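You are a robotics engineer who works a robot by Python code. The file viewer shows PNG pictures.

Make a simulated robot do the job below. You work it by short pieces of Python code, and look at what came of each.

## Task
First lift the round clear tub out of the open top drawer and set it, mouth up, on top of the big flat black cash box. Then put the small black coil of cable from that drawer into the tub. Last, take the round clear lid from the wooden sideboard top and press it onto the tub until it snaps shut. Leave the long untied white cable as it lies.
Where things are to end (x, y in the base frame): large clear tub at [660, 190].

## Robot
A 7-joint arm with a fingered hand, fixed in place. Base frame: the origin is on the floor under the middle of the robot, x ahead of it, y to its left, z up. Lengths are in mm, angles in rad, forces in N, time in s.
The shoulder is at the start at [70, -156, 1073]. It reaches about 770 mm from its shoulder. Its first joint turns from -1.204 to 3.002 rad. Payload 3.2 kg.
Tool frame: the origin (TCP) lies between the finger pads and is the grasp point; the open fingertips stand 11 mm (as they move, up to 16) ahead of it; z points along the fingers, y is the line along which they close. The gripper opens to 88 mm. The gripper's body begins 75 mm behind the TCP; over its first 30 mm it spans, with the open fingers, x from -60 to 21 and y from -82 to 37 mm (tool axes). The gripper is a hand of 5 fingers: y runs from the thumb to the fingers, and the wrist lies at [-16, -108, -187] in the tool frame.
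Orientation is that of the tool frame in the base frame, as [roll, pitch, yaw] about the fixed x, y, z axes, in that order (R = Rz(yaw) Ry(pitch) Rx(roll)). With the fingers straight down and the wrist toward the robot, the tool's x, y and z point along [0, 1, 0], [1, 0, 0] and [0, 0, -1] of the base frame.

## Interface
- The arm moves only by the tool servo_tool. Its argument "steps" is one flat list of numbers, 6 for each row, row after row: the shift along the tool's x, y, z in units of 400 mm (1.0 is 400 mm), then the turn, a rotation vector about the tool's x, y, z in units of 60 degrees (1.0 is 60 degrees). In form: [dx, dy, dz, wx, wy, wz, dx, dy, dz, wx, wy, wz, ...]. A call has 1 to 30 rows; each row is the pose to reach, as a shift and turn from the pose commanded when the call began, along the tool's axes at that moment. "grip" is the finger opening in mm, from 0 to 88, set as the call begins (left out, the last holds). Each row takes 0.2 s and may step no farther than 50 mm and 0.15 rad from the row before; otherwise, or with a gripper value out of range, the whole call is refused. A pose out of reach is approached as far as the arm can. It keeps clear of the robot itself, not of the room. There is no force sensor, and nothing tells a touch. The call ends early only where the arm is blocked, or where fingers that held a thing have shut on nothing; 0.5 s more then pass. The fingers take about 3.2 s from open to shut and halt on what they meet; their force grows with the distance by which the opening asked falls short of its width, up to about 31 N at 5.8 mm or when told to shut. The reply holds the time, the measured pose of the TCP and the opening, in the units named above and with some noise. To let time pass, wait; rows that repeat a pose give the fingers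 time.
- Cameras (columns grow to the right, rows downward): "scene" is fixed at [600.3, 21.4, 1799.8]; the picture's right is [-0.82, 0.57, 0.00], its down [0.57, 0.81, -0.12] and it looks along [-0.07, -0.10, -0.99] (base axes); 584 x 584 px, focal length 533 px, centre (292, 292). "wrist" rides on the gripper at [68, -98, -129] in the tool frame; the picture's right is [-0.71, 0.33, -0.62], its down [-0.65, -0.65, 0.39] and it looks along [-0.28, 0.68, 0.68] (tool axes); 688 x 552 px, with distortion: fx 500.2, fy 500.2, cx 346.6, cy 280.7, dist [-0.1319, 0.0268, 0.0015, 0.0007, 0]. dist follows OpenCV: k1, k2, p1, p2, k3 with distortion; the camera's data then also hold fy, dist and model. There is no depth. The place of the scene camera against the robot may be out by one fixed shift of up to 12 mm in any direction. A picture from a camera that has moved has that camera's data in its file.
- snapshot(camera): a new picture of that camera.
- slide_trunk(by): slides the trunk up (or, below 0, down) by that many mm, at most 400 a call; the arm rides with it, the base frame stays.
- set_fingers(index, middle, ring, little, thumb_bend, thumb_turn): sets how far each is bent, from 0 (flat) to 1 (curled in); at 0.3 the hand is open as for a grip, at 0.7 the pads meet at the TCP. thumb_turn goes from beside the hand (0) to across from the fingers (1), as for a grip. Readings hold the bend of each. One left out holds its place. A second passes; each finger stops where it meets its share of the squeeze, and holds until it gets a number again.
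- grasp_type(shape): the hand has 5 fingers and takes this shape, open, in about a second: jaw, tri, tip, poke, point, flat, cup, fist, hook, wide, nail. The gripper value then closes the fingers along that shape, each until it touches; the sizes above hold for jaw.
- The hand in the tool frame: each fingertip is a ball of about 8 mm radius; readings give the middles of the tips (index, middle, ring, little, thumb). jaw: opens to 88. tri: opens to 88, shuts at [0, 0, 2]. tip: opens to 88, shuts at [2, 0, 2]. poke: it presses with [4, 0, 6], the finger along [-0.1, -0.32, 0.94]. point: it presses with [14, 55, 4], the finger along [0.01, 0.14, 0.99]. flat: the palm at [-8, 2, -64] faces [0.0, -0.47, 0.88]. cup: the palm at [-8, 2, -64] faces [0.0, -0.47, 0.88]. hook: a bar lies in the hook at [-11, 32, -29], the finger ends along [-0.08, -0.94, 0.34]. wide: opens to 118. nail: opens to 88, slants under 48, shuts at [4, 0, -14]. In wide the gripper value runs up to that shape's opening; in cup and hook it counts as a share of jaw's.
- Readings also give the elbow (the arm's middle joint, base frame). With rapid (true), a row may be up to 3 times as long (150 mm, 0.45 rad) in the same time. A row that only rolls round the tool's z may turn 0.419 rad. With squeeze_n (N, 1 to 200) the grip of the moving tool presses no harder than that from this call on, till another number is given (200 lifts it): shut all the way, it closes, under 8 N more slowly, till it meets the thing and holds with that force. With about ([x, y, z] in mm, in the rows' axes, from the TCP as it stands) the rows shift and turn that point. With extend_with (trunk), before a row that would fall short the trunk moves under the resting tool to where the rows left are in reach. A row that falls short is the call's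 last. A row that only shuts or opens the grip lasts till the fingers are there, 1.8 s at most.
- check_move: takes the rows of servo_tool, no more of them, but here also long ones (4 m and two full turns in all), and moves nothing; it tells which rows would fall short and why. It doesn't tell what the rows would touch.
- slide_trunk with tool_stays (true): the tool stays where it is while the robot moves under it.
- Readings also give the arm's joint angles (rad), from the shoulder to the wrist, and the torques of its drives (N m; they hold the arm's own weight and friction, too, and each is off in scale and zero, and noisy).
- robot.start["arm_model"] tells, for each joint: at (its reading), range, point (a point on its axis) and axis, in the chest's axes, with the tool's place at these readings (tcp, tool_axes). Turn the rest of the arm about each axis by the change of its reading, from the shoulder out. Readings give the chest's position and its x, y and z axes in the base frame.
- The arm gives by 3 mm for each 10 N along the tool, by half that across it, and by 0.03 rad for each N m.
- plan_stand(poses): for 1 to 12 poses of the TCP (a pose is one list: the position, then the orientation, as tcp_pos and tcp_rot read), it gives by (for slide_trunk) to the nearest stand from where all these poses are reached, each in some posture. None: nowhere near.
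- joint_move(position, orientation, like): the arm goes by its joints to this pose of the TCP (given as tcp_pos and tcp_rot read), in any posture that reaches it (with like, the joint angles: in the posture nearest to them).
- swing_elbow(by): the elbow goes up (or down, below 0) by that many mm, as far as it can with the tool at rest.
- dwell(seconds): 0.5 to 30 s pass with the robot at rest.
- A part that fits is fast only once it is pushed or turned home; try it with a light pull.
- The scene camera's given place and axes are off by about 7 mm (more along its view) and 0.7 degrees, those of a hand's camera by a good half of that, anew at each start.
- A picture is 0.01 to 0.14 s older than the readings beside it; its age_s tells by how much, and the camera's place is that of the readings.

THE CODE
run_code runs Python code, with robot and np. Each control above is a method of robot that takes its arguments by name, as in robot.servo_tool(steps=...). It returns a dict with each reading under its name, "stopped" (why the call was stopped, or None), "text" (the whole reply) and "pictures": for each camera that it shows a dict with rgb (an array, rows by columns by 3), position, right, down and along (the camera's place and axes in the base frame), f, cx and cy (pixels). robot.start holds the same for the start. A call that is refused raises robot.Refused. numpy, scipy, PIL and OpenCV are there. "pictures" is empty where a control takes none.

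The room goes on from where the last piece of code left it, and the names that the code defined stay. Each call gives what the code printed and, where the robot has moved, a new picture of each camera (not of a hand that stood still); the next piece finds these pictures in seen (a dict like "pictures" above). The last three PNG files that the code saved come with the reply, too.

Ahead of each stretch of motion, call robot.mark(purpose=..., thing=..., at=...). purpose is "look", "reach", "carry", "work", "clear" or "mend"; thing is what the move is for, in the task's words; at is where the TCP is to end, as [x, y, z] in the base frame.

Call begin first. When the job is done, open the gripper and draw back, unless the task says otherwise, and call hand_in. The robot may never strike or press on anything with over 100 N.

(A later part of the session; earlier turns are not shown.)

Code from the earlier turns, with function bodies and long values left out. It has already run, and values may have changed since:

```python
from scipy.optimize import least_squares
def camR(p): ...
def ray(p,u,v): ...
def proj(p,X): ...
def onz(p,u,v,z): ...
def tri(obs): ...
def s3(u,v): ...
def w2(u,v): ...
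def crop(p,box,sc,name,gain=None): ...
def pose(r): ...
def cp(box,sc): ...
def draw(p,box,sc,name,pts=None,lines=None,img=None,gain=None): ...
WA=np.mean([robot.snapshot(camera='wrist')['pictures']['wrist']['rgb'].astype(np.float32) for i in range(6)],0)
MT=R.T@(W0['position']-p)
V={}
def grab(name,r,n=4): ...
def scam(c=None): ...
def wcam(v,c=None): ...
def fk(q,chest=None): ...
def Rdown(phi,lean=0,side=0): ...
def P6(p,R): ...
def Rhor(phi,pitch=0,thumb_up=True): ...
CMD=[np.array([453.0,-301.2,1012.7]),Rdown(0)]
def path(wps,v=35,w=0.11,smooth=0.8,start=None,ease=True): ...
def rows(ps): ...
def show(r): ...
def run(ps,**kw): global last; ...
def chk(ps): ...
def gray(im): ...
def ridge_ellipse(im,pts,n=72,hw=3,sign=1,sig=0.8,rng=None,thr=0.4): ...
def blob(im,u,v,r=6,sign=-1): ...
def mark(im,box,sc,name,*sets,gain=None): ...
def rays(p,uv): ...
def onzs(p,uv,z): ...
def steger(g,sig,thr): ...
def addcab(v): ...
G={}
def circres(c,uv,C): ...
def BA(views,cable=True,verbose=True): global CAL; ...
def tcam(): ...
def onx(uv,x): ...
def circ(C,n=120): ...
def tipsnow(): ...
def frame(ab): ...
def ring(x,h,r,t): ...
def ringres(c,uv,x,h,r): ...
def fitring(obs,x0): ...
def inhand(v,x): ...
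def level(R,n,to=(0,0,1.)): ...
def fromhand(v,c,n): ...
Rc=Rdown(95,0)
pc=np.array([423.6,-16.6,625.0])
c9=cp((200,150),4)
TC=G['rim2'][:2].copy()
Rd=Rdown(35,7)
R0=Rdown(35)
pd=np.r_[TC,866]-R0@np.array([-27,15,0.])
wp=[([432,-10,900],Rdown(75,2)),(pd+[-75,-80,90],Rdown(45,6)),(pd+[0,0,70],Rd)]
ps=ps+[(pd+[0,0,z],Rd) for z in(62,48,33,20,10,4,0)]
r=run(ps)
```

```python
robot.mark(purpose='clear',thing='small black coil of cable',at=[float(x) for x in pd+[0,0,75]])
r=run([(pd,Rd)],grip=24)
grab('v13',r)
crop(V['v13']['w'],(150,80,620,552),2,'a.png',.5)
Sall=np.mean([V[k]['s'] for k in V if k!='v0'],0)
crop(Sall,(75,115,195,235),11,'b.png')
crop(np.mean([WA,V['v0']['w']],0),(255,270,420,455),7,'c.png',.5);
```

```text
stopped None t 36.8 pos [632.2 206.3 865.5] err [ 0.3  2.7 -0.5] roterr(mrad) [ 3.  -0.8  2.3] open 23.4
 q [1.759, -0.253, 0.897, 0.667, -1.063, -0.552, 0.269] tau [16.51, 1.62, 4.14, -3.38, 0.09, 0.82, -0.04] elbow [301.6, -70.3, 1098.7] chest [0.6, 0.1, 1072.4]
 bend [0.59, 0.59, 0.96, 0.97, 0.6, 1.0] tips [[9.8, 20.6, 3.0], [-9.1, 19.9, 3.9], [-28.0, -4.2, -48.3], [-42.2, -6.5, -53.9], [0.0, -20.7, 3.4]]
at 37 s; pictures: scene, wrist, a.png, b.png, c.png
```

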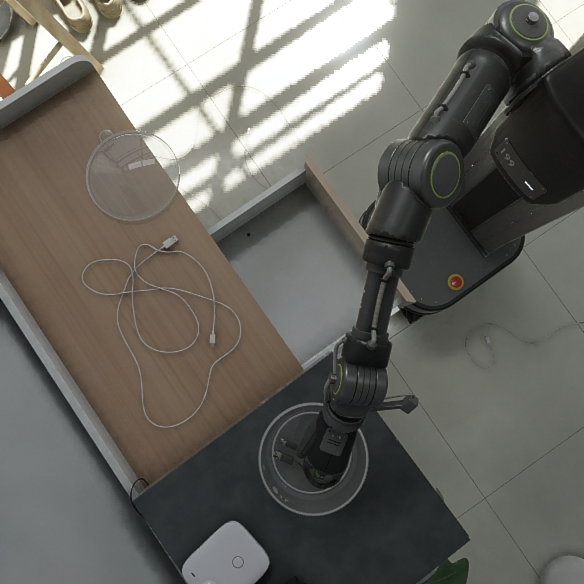

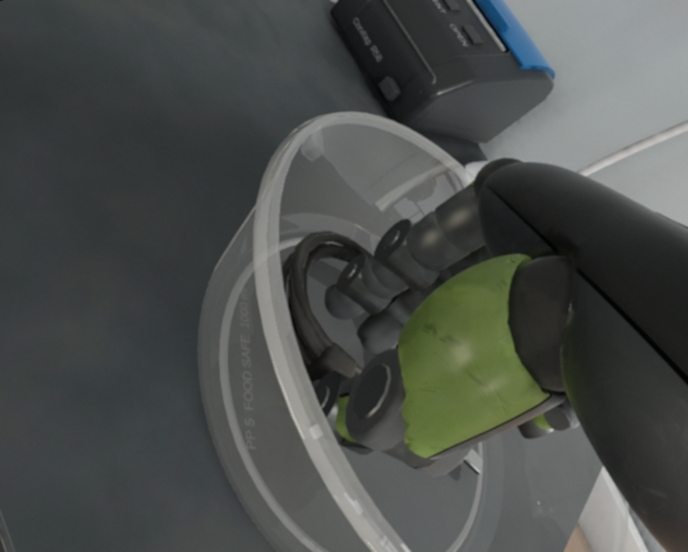

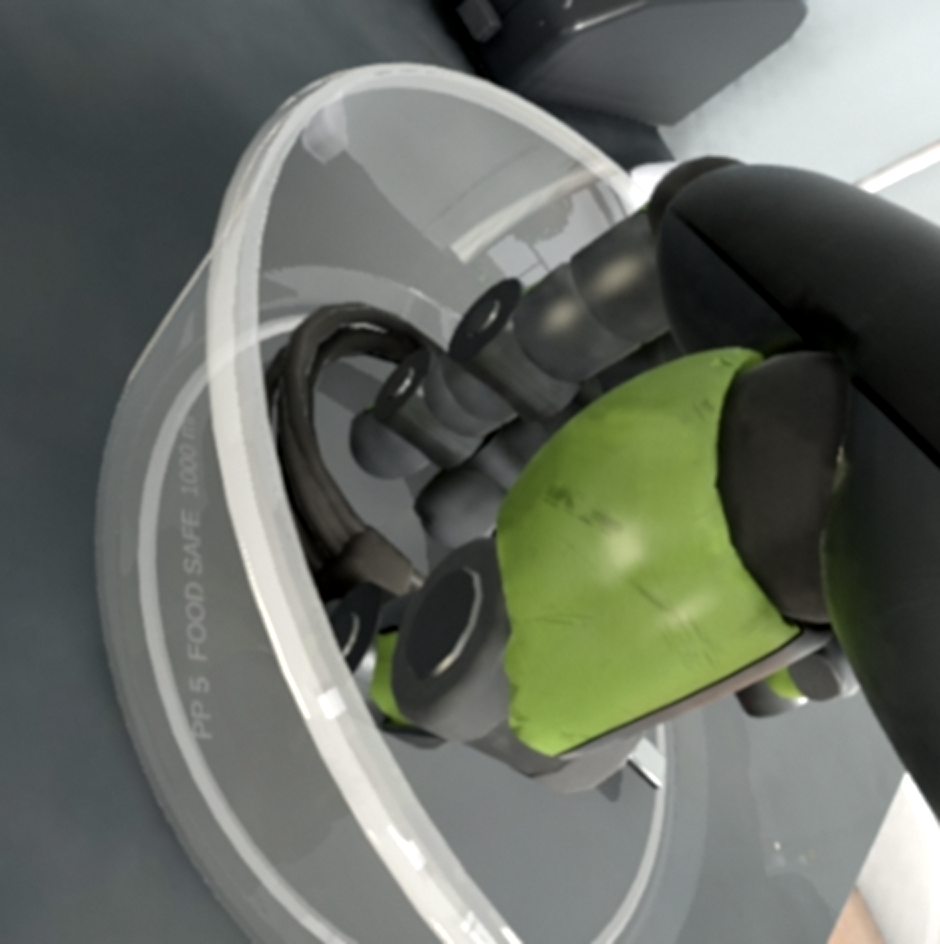

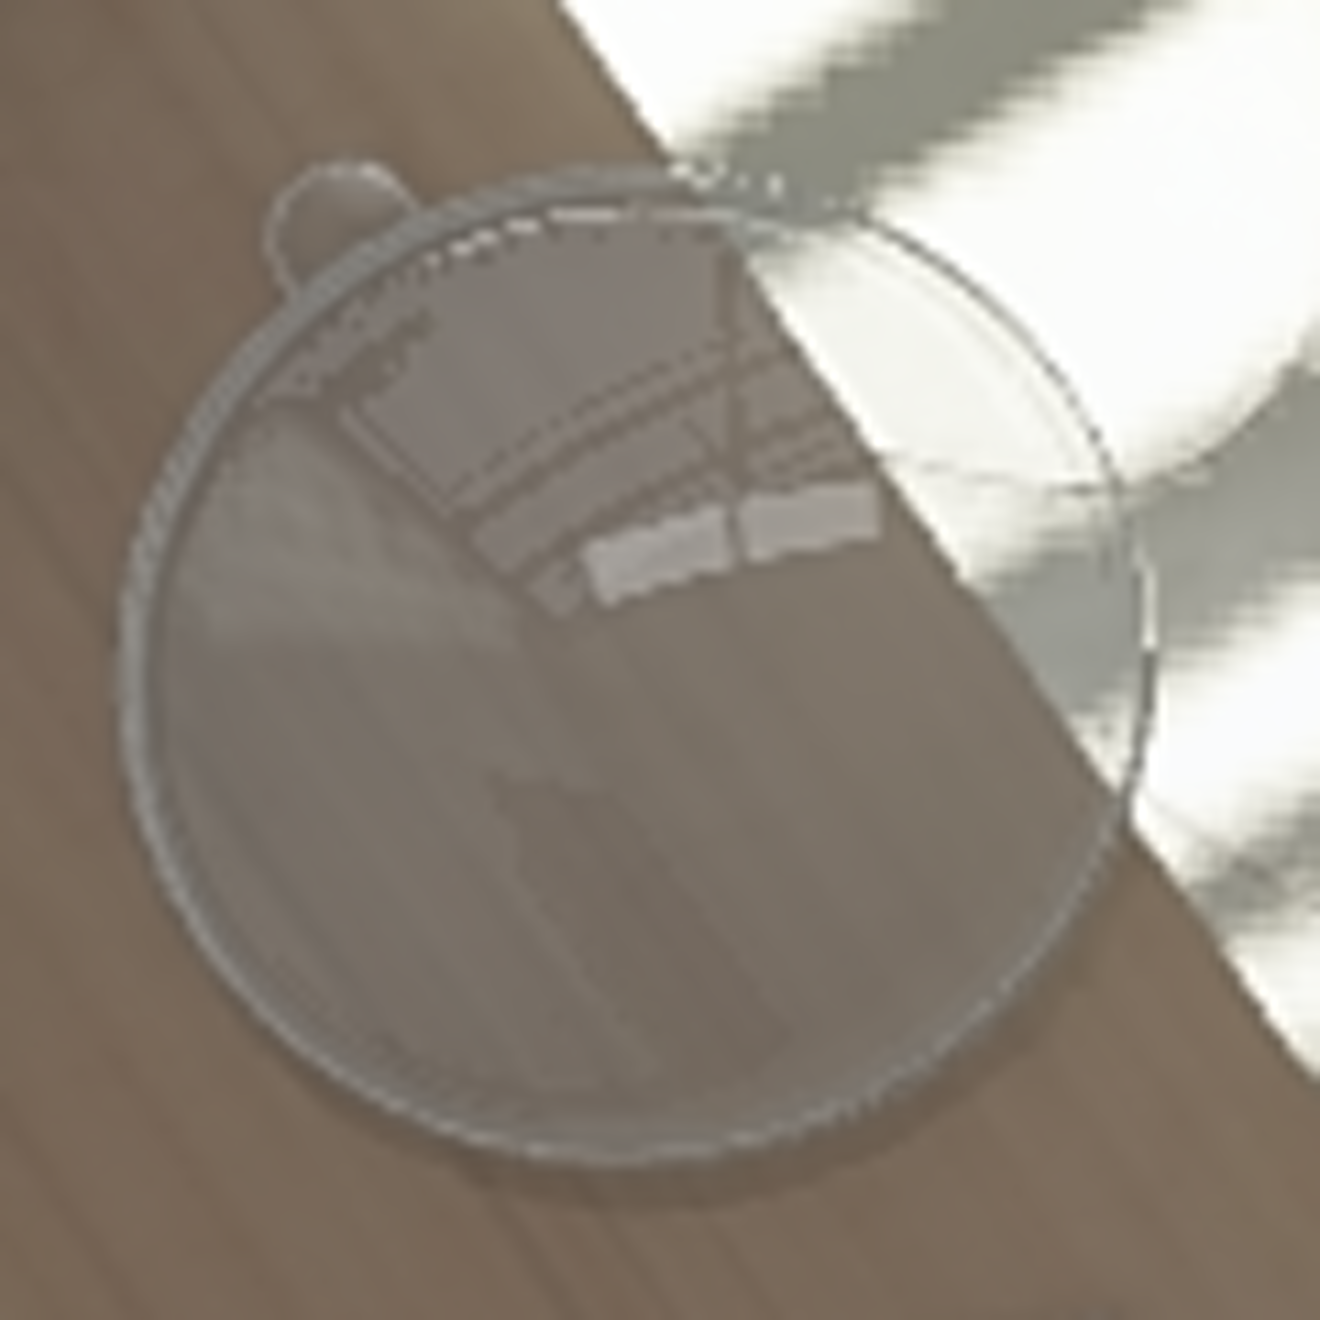

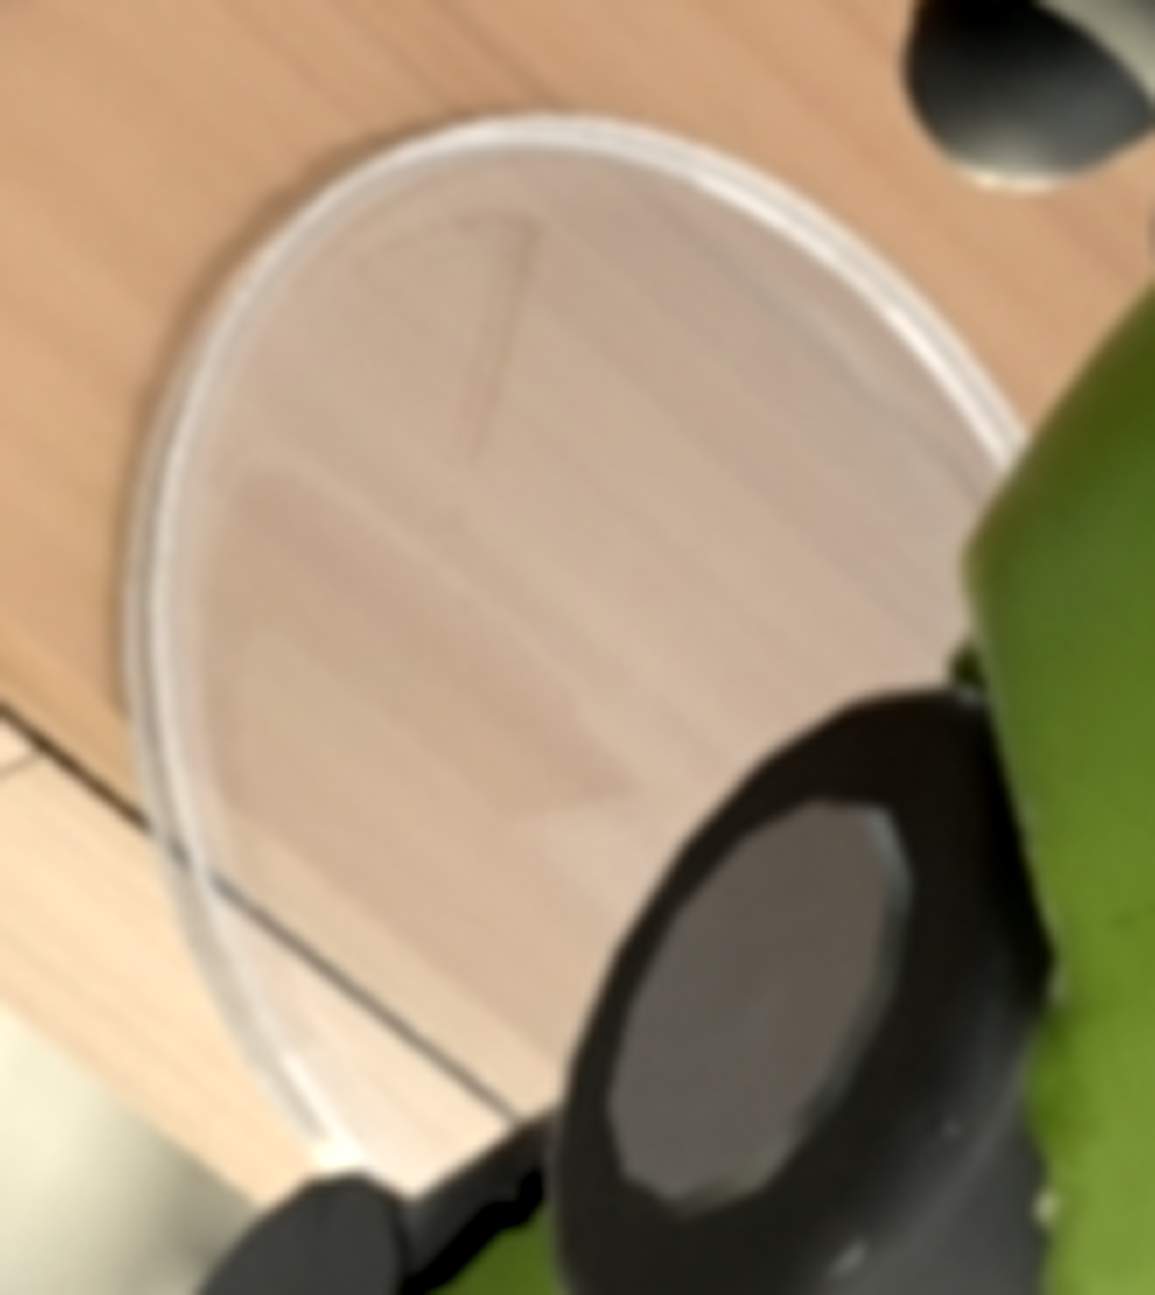

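```python
ls=cp((75,115),11);lw=cp((255,270),7)
topS=[ls(*x) for x in[(118,680),(135,560),(200,412),(300,290),(450,198),(600,165),(900,237),(1040,360),(1105,455),(1158,640),(1135,800)]]
botS=[ls(*x) for x in[(152,640),(175,530),(232,420),(330,313),(500,232),(600,214),(620,1168),(430,1135),(270,1030),(800,1135),(960,1045)]]
topW=[lw(*x) for x in[(545,113),(660,132),(760,177),(880,265),(1010,412),(150,620),(160,480),(180,830),(225,955),(290,1080)]]
botW=[lw(*x) for x in[(122,620),(132,480),(150,830),(195,960),(260,1080),(745,215),(860,305),(980,450),(640,170)]]
def lres(x):
    t=[x[0],x[1],x[2],x[3]];b=[x[0],x[1],x[4],x[3]];bi=[x[0],x[1],x[4],x[3]-1.2]
    return np.r_[circres(scam(),np.array(topS),t)*2,circres(scam(),np.array(botS[:6]),bi)*2,circres(scam(),np.array(botS[6:]),b)*2,circres(wcam('v0'),np.array(topW),t),circres(wcam('v0'),np.array(botW[:5]),b),circres(wcam('v0'),np.array(botW[5:]),bi)]
so=least_squares(lres,[645,-446,761,93,754]);print(so.x,so.fun);LID=so.x
print('edge',onz(scam(),*ls(560,0),753.5),onz(scam(),*ls(1320,1095),753.5))
for n,uv,x in[('thIP',(532,890),9.5),('thMP',(712,880),11),('ixDIP',(583,560),16.5),('ixPIP',(757,405),17),('tip',(548,685),8.9)]: print(n,onx(c9(*uv),x))
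up=(pd+[0,0,75],Rd)
for h in(0,100,150,200,250,300):
    H=np.array([0,0,h])
    wp=[up,([560,-150,980],Rhor(5,45,False)),(np.array([510,-446,760])+H,Rhor(0,0,False)),(np.array([568,-446,760])+H,Rhor(0,0,False)),([568,-300,1000],Rhor(5,0,False)),([560,120,960],Rhor(25,0,False)),([570,148,908],Rhor(25,-4,False))]
    print('B',h);chk([(np.array(p,float),R) for p,R in wp])
```

```text
[ 645.4 -447.6  758.9   93.8  750.3] [-0.6 -0.2 -0.1 -1.2 -1.7 -1.3  0.3  0.9 -0.1 -2.  -2.   0.7  0.1  0.1
  0.   2.   2.8  0.8 -0.7 -1.2  1.8  2.1 -0.5 -0.3  0.1  0.2 -0.5 -0.3
 -0.6 -0.5 -0.5 -1.   0.5 -0.3  0.8  0.8  0.8  0.2  0.3 -0.2  0.6]
edge [ 587.1 -564.3  753.5] [ 588.1 -309.8  753.5]
thIP [  9.5 -19.6 -15.1]
thMP [ 11.  -28.3 -39.8]
ixDIP [ 16.5  10.9 -12.4]
ixPIP [ 17.   18.5 -30.6]
tip [ 8.9  8.9 -0. ]
B 0
7 would fall short: row 3, 4, 5 (row 3: the arm is stretched; short by 19.0 mm and 0.035 rad; another posture of the arm reaches the last pose; with extend_with the robot looks for a place from which the rows are in reach)
fingertips at the last pose, as now bent (base frame): [[567.0, 159.0, 928.0], [576.0, 142.0, 928.0], [539.0, 103.0, 900.0], [539.0, 88.0, 897.0], [574.0, 151.0, 887.0]]
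B 100
7 every row is in reach
fingertips at the last pose, as now bent (base frame): [[567.0, 159.0, 928.0], [576.0, 142.0, 928.0], [539.0, 103.0, 900.0], [539.0, 88.0, 897.0], [574.0, 151.0, 887.0]]
B 150
7 every row is in reach
fingertips at the last pose, as now bent (base frame): [[567.0, 159.0, 928.0], [576.0, 142.0, 928.0], [539.0, 103.0, 900.0], [539.0, 88.0, 897.0], [574.0, 151.0, 887.0]]
B 200
7 every row is in reach
fingertips at the last pose, as now bent (base frame): [[567.0, 159.0, 928.0], [576.0, 142.0, 928.0], [539.0, 103.0, 900.0], [539.0, 88.0, 897.0], [574.0, 151.0, 887.0]]
B 250
7 every row is in reach
fingertips at the last pose, as now bent (base frame): [[567.0, 159.0, 928.0], [576.0, 142.0, 928.0], [539.0, 103.0, 900.0], [539.0, 88.0, 897.0], [574.0, 151.0, 887.0]]
B 300
7 every row is in reach
fingertips at the last pose, as now bent (base frame): [[567.0, 159.0, 928.0], [576.0, 142.0, 928.0], [539.0, 103.0, 900.0], [539.0, 88.0, 897.0], [574.0, 151.0, 887.0]]
at 37 s; pictures: scene, wrist
```

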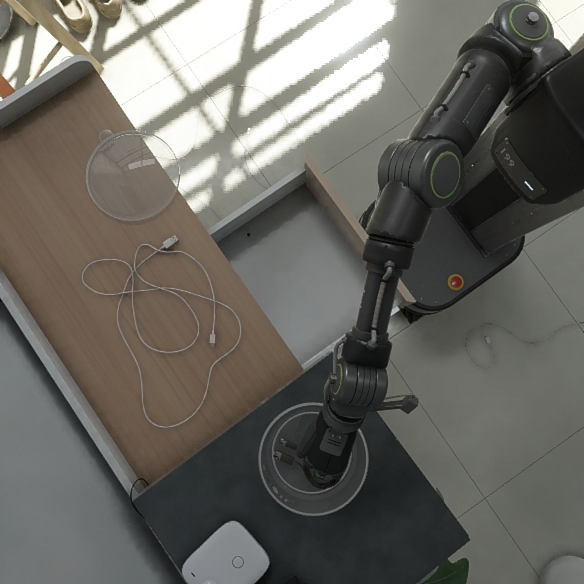

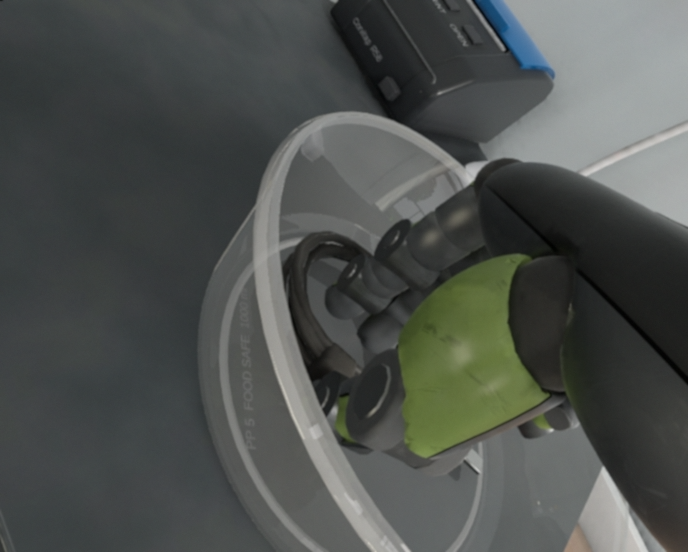

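```python
for n,p1,p2 in[('IP',w2(558,1010),w2(680,1063)),('MP',w2(700,938),w2(850,1008)),('ixDIP',c9(578,508),c9(700,605)),('ixPIP',c9(722,403),c9(860,525))]:
    f=lambda w:(onx(p1,w[0])-onx(p2,-w[0]))[1:] if n in('IP','MP') else (onx(p1,9+w[0])-onx(p2,9-w[0]))[1:]
    so=least_squares(f,[9.]);print(n,so.x,so.fun)
for w in(9,10,11,12):
    print(w,'open',onx(w2(580,940),w)[1:],onx(w2(730,830),w+1.5)[1:],'48',onx(w2(617,860),w)[1:],onx(w2(735,828),w+1.5)[1:],'shut',onx(c9(535,890),w)[1:],onx(c9(712,880),w+1.5)[1:])
for w in(6,7,8): print(w,onx(c9(583,560),9+w)[1:],onx(c9(757,405),9.5+w)[1:])
```

```text
IP [9.] [-2.7  1. ]
MP [10.3] [-3.2  1.7]
ixDIP [7.3] [-0.8  0.8]
ixPIP [8.1] [-0.5  0.6]
9 open [-51.  -15.3] [-41.4 -40.8] 48 [-39.1 -15.3] [-41.3 -41.7] shut [-19.  -14.6] [-27.6 -39. ]
10 open [-51.9 -17.3] [-42.5 -42.4] 48 [-40.2 -17.3] [-42.4 -43.2] shut [-20.5 -16.6] [-28.9 -40.6]
11 open [-52.8 -19.3] [-43.5 -44. ] 48 [-41.2 -19.3] [-43.5 -44.8] shut [-21.9 -18.6] [-30.3 -42.2]
12 open [-53.6 -21.3] [-44.6 -45.6] 48 [-42.3 -21.3] [-44.5 -46.3] shut [-23.4 -20.6] [-31.6 -43.8]
6 [14.3 -8.8] [ 22.2 -27.6]
7 [ 12.  -11.2] [ 19.7 -29.6]
8 [  9.7 -13.6] [ 17.2 -31.6]
at 37 s; pictures: none, as the robot has not moved
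```

```python
Rl=Rhor(5,-5,False);ul=np.array([np.cos(np.radians(5)),np.sin(np.radians(5)),0])
pl=np.array([LID[0],LID[1],760.5])-ul*76.5;print(pl)
pre=pl-ul*60
H=np.array([0,0,170.])
ps=[(pd+[0,0,z],Rd) for z in(4,14,32)]
ps+=path([(pd+[0,0,95],Rd),([530,-130,985],Rhor(15,50,False)),(pre+H,Rl)],v=40,w=.125,smooth=.9,start=ps[-1])[1:]
chk(ps)
for p,R in ps: print(p,'wrist',p+R@[-16,-108,-187],'cam',p+R@MT)
```

```text
[ 569.2 -454.2  760.5]
23 every row is in reach
fingertips at the last pose, as now bent (base frame): [[510.0, -449.0, 951.0], [512.0, -467.0, 951.0], [465.0, -491.0, 921.0], [460.0, -505.0, 919.0], [514.0, -458.0, 910.0]]
[631.9 203.6 870. ] wrist [ 534.6  115.9 1042.4] cam [499.8 195.2 985.2]
[631.9 203.6 880. ] wrist [ 534.6  115.9 1052.4] cam [499.8 195.2 995.2]
[631.9 203.6 898. ] wrist [ 534.6  115.9 1070.4] cam [ 499.8  195.2 1013.2]
[631.5 202.  935.3] wrist [ 533.6  114.3 1107.4] cam [ 499.1  193.7 1050.2]
[626.4 185.3 958.4] wrist [ 522.6   97.3 1126.8] cam [ 490.9  177.9 1069.6]
[616.  151.5 964.7] wrist [ 500.4   63.1 1125.1] cam [ 474.6  146.2 1068.5]
[604.6 113.9 967.4] wrist [ 476.4   25.9 1118.2] cam [ 457.1  111.4 1062.6]
[593.1  76.4 970.2] wrist [ 452.9  -10.5 1110.5] cam [ 440.2   77.1 1056.4]
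[581.6  38.8 972.9] wrist [ 430.2  -46.3 1102.2] cam [ 424.    43.2 1049.9]
[570.1   1.2 975.6] wrist [ 408.2  -81.3 1093.4] cam [ 408.5    9.7 1043.4]
[558.6 -36.4 978.3] wrist [ 387.  -115.5 1084. ] cam [ 393.7  -23.4 1036.7]
[547.1 -74.  981. ] wrist [ 366.7 -149.1 1074.2] cam [ 379.6  -56.1 1030. ]
[ 536.3 -111.6  983. ] wrist [ 347.7 -182.4 1062.7] cam [ 366.7  -88.7 1022.1]
[ 529.3 -149.8  981.1] wrist [ 332.8 -216.8 1042.7] cam [ 357.8 -122.9 1006.2]
[ 526.3 -188.5  975.3] wrist [ 323.1 -252.5 1013.9] cam [ 353.6 -158.5  982.3]
[ 523.9 -227.3  968.9] wrist [ 316.5 -287.9  983.3] cam [ 352.  -193.9  957.3]
[ 521.5 -266.1  962.5] wrist [ 312.7 -322.8  952.6] cam [ 352.6 -229.1  932.6]
[ 519.1 -304.9  956.1] wrist [ 311.7 -357.2  921.9] cam [ 355.2 -264.   908.4]
[ 516.6 -343.7  949.7] wrist [ 313.5 -391.2  891.6] cam [ 359.9 -298.6  884.9]
[ 514.2 -382.5  943.2] wrist [ 318.  -424.9  862. ] cam [ 366.5 -333.1  862.5]
[ 511.8 -421.3  936.8] wrist [ 325.1 -458.2  833.4] cam [ 374.8 -367.4  841.2]
[ 510.  -449.9  932.1] wrist [ 332.  -482.7  813.2] cam [ 382.1 -392.8  826.3]
[ 509.4 -459.5  930.5] wrist [ 334.6 -490.8  806.6] cam [ 384.7 -401.2  821.6]
at 37 s; pictures: scene, wrist
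```

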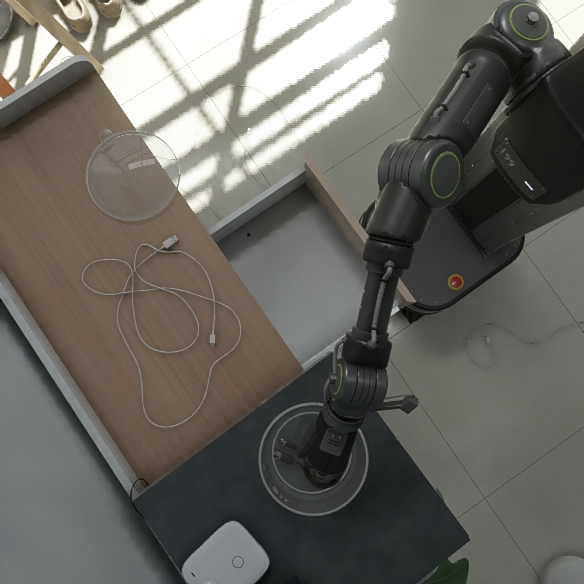

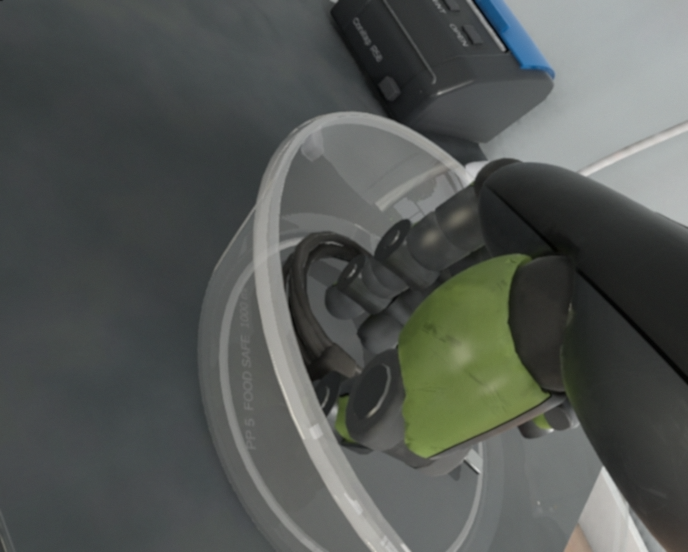

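```python
robot.mark(purpose='reach',thing='round clear lid',at=[float(x) for x in pl])
r=run(ps)
grab('v14',r)
crop(V['v14']['s'],(0,0,584,584),3,'b.png');
```

```text
stopped None t 42.8 pos [ 510.6 -458.4  929.6] err [ 1.2  1.1 -0.9] roterr(mrad) [-0.9 -1.6  2.9] open 23.2
 q [1.637, 1.002, 0.101, 1.086, -0.918, 1.89, 0.405] tau [10.63, -2.27, 2.77, -2.61, 0.42, 0.7, -0.07] elbow [206.9, -360.5, 1053.5] chest [-0.2, -1.8, 1070.9]
 bend [0.59, 0.59, 0.95, 0.96, 0.59, 1.0] tips [[8.7, 20.2, 2.5], [-9.1, 19.9, 3.9], [-27.9, -5.1, -47.5], [-42.2, -7.3, -52.6], [0.0, -20.7, 3.4]]
at 43 s; pictures: scene, wrist, b.png
```

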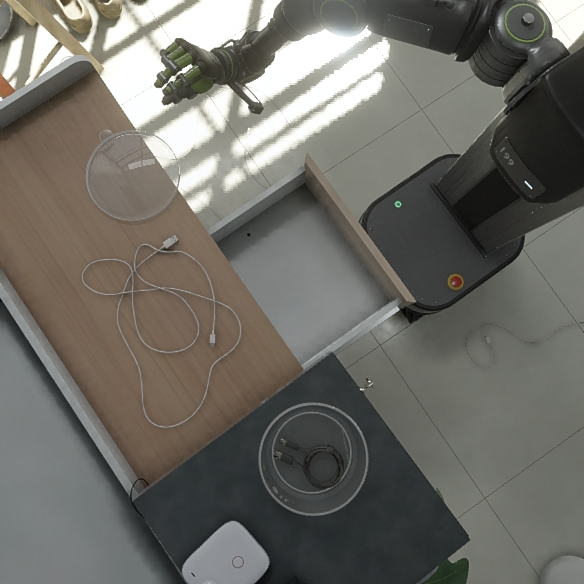

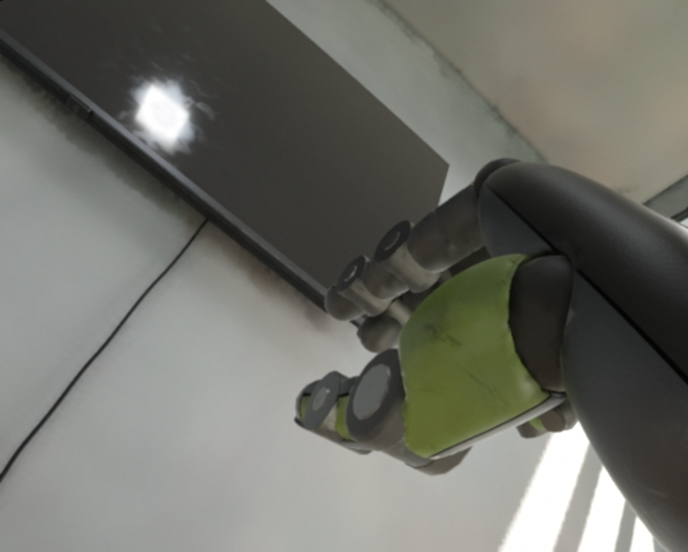

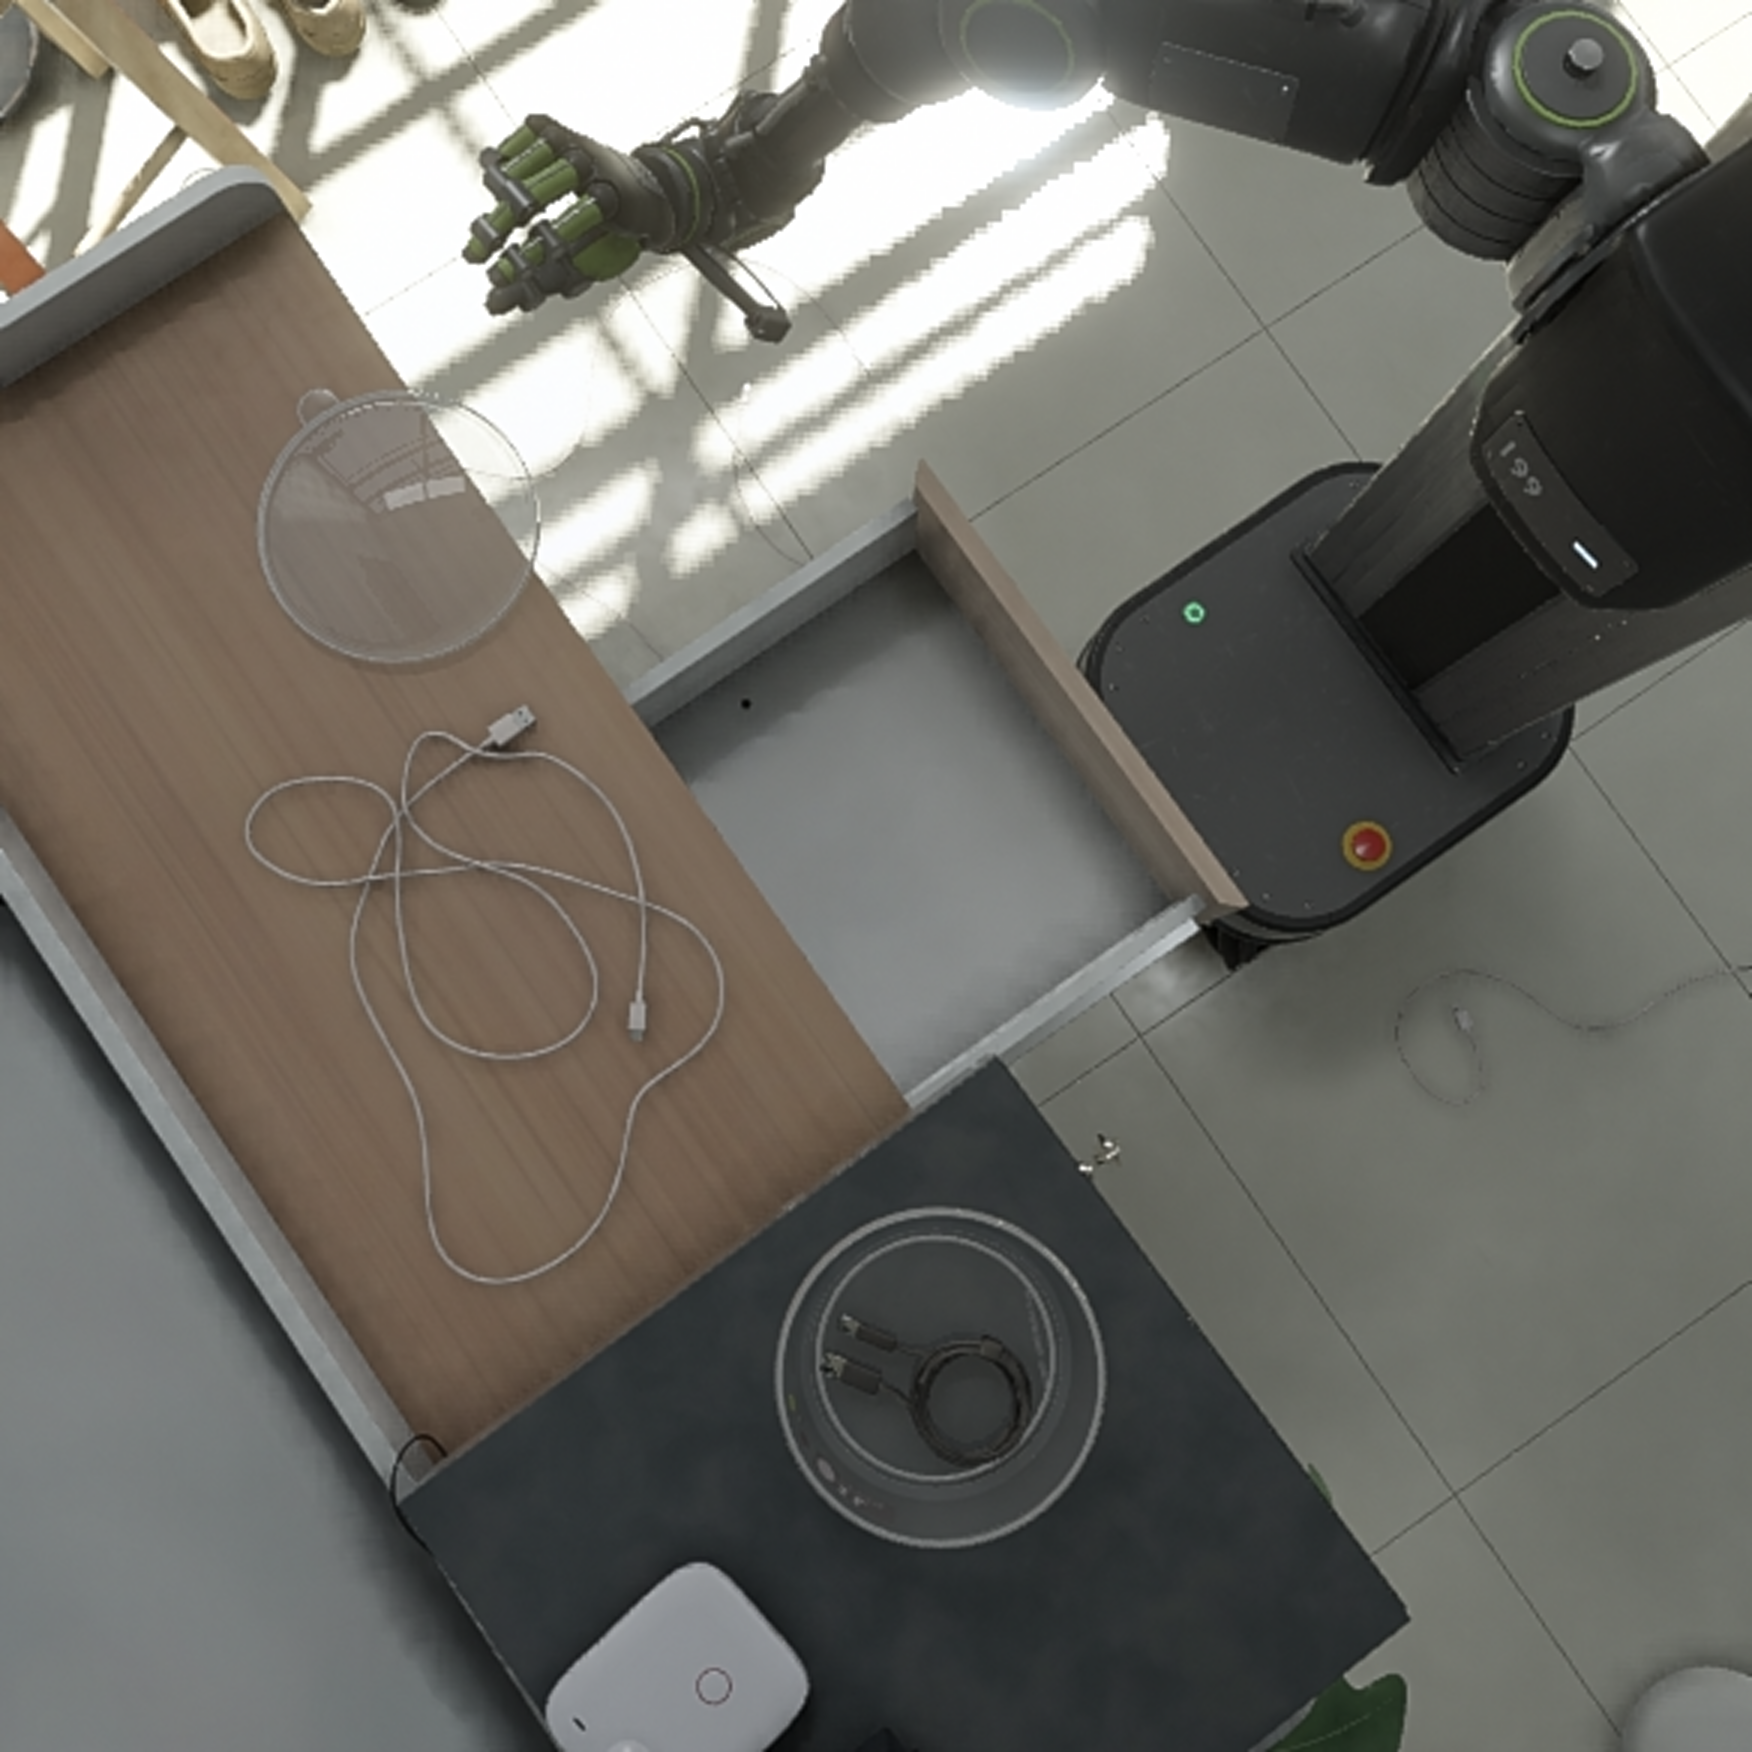

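```python
chk(path([(pl+H,Rl)],v=15))
r=robot.slide_trunk(by=-169);CMD[0]=CMD[0]+[0,0,-169];show(r)
grab('v15',r)
LT=lambda:[circ([LID[0],LID[1],LID[2],LID[3]],240),circ([LID[0],LID[1],LID[4],LID[3]],240),np.c_[np.full(100,587.5),np.linspace(-560,-340,100),np.full(100,753.5)]]
draw(wcam('v15'),(0,0,688,552),2,'a.png',None,LT(),img=V['v15']['w'])
crop(V['v15']['s'],(70,70,290,250),6,'b.png');
```

```text
6 every row is in reach
fingertips at the last pose, as now bent (base frame): [[570.0, -444.0, 951.0], [572.0, -462.0, 951.0], [525.0, -485.0, 922.0], [521.0, -500.0, 919.0], [574.0, -453.0, 910.0]]
stopped None t 45.3 pos [ 510.3 -458.6  761. ] err [ 0.9  0.9 -0.5] roterr(mrad) [-0.9 -1.6  2.9] open 23.2
 q [1.616, 1.002, 0.122, 1.073, -0.92, 1.89, 0.405] tau [9.52, -1.97, 2.96, -3.02, 0.48, 0.76, -0.08] elbow [208.4, -364.2, 887.7] chest [-0.3, -1.0, 904.7]
 bend [0.59, 0.59, 0.95, 0.96, 0.59, 1.0] tips [[8.7, 20.2, 2.5], [-9.1, 19.9, 3.9], [-27.9, -5.1, -47.5], [-42.2, -7.3, -52.6], [0.0, -20.7, 3.4]]
at 45 s; pictures: scene, wrist, a.png, b.png
```

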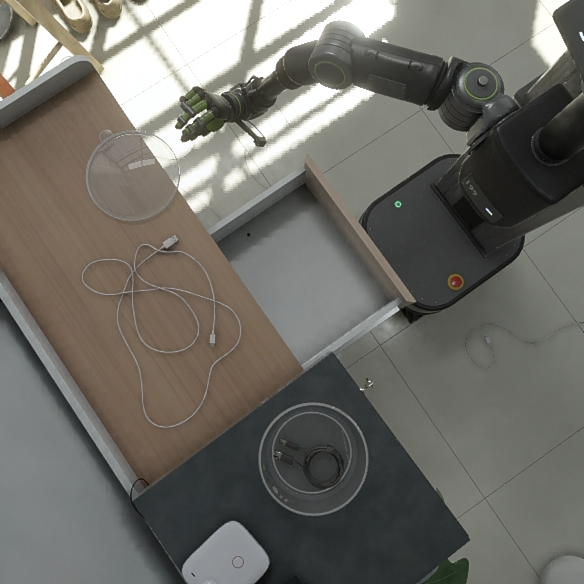

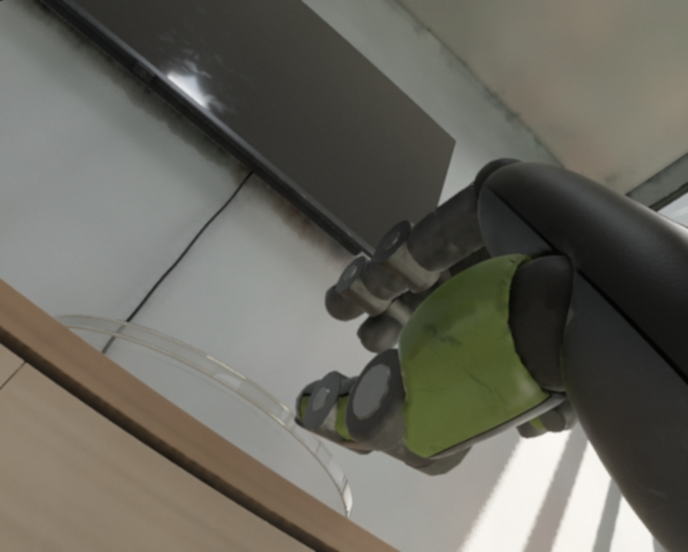

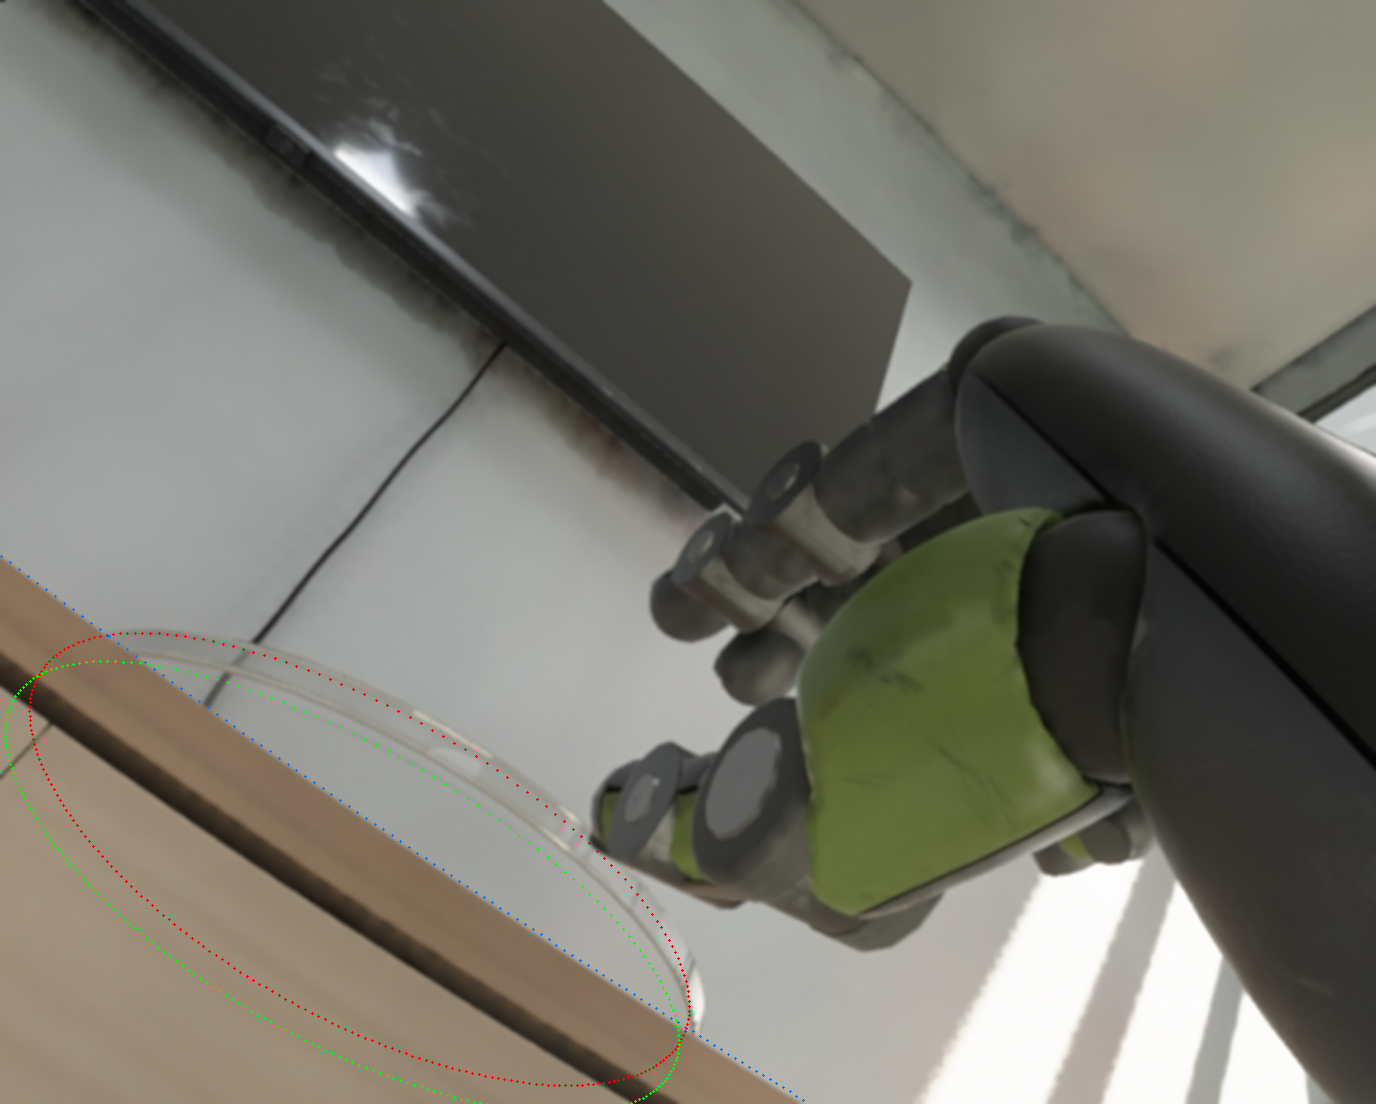

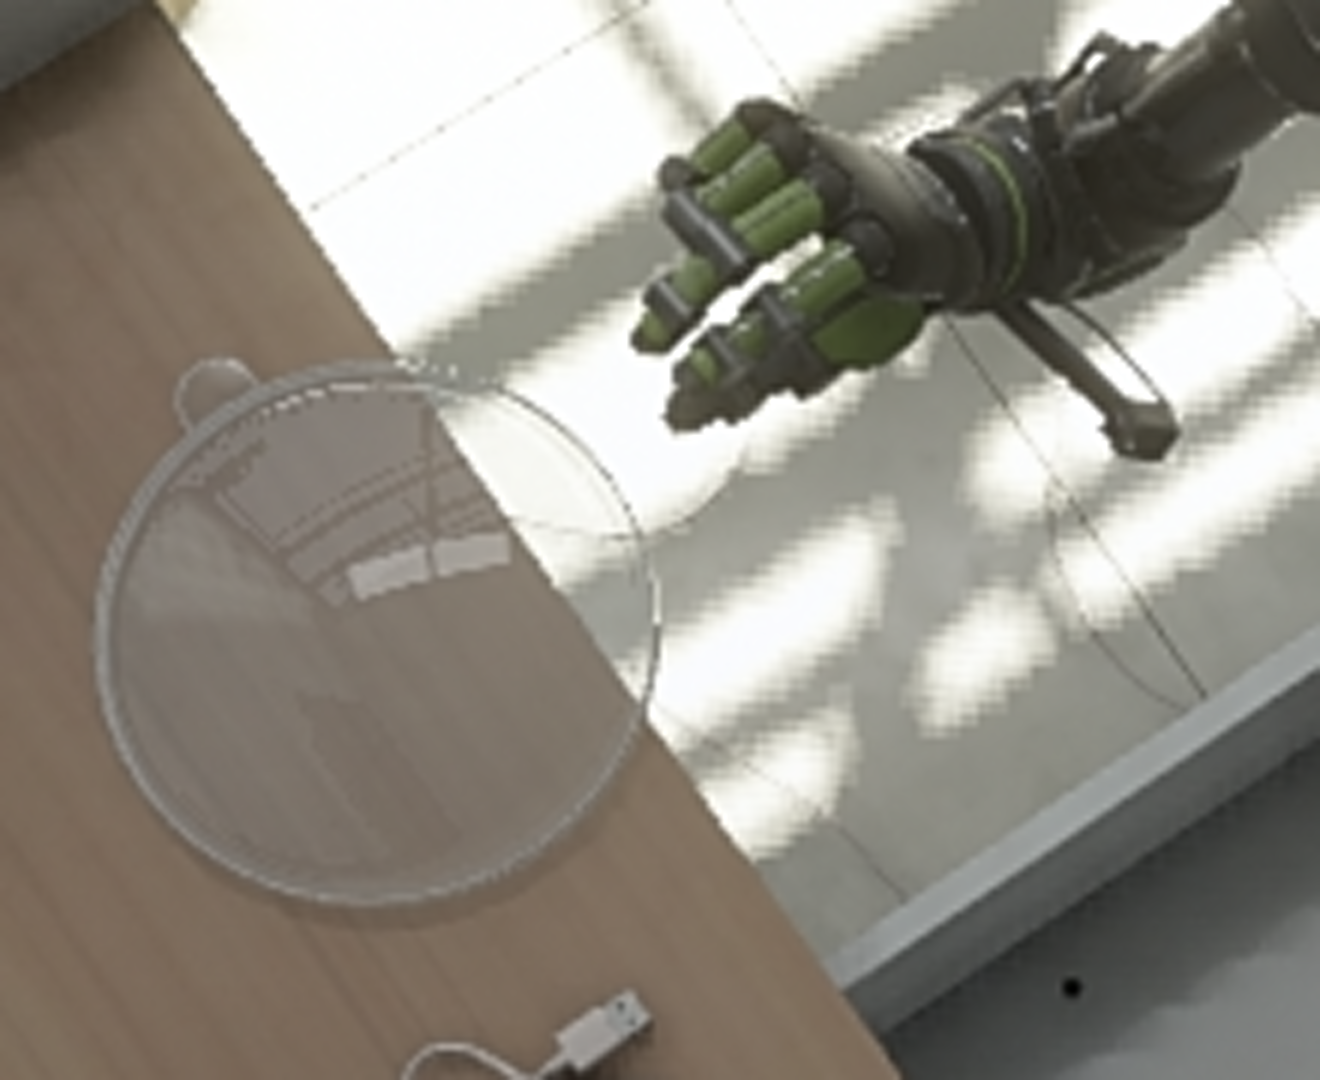

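```python
crop(V['v15']['w'],(40,300,380,530),5,'a.png',.5)
top15=[w2(*x) for x in[(140,630),(250,641),(350,675),(450,724),(560,799),(650,885),(694,955),(705,1005)]]
bot15=[w2(*x) for x in[(170,655),(260,676),(350,710),(450,765),(560,845),(630,912),(675,975)]]
def lres2(x):
    t=[x[0],x[1],x[2],x[3]];b=[x[0],x[1],x[4],x[3]-.6]
    return np.r_[lres(x)[:22],lres(x)[22:]*.4,circres(wcam('v15'),np.array(top15),t),circres(wcam('v15'),np.array(bot15),b)]
so=least_squares(lres2,LID);print(so.x,so.fun);LID=so.x
draw(wcam('v15'),(40,300,380,530),5,'b.png',None,LT(),img=V['v15']['w'],gain=.5)
```

```text
[ 643.7 -448.   760.7   94.   753.2] [-0.9 -0.1  0.6  0.1  0.   0.8  2.6  2.9  1.6 -1.  -1.5  1.   1.   1.5
  1.9  4.3  5.3 -1.  -2.4 -2.6  0.3  1.1 -0.4 -0.2  0.   0.2 -0.  -0.3
 -0.4 -0.2 -0.1 -0.2 -0.2 -0.6  0.   0.1  0.2  0.3  0.5  0.4  0.4 -3.1
 -1.1 -0.5  0.3  0.6  1.6  2.6  4.  -0.4  0.3  1.3  0.7 -0.   0.4  1.3]
at 45 s; pictures: a.png, b.png
```

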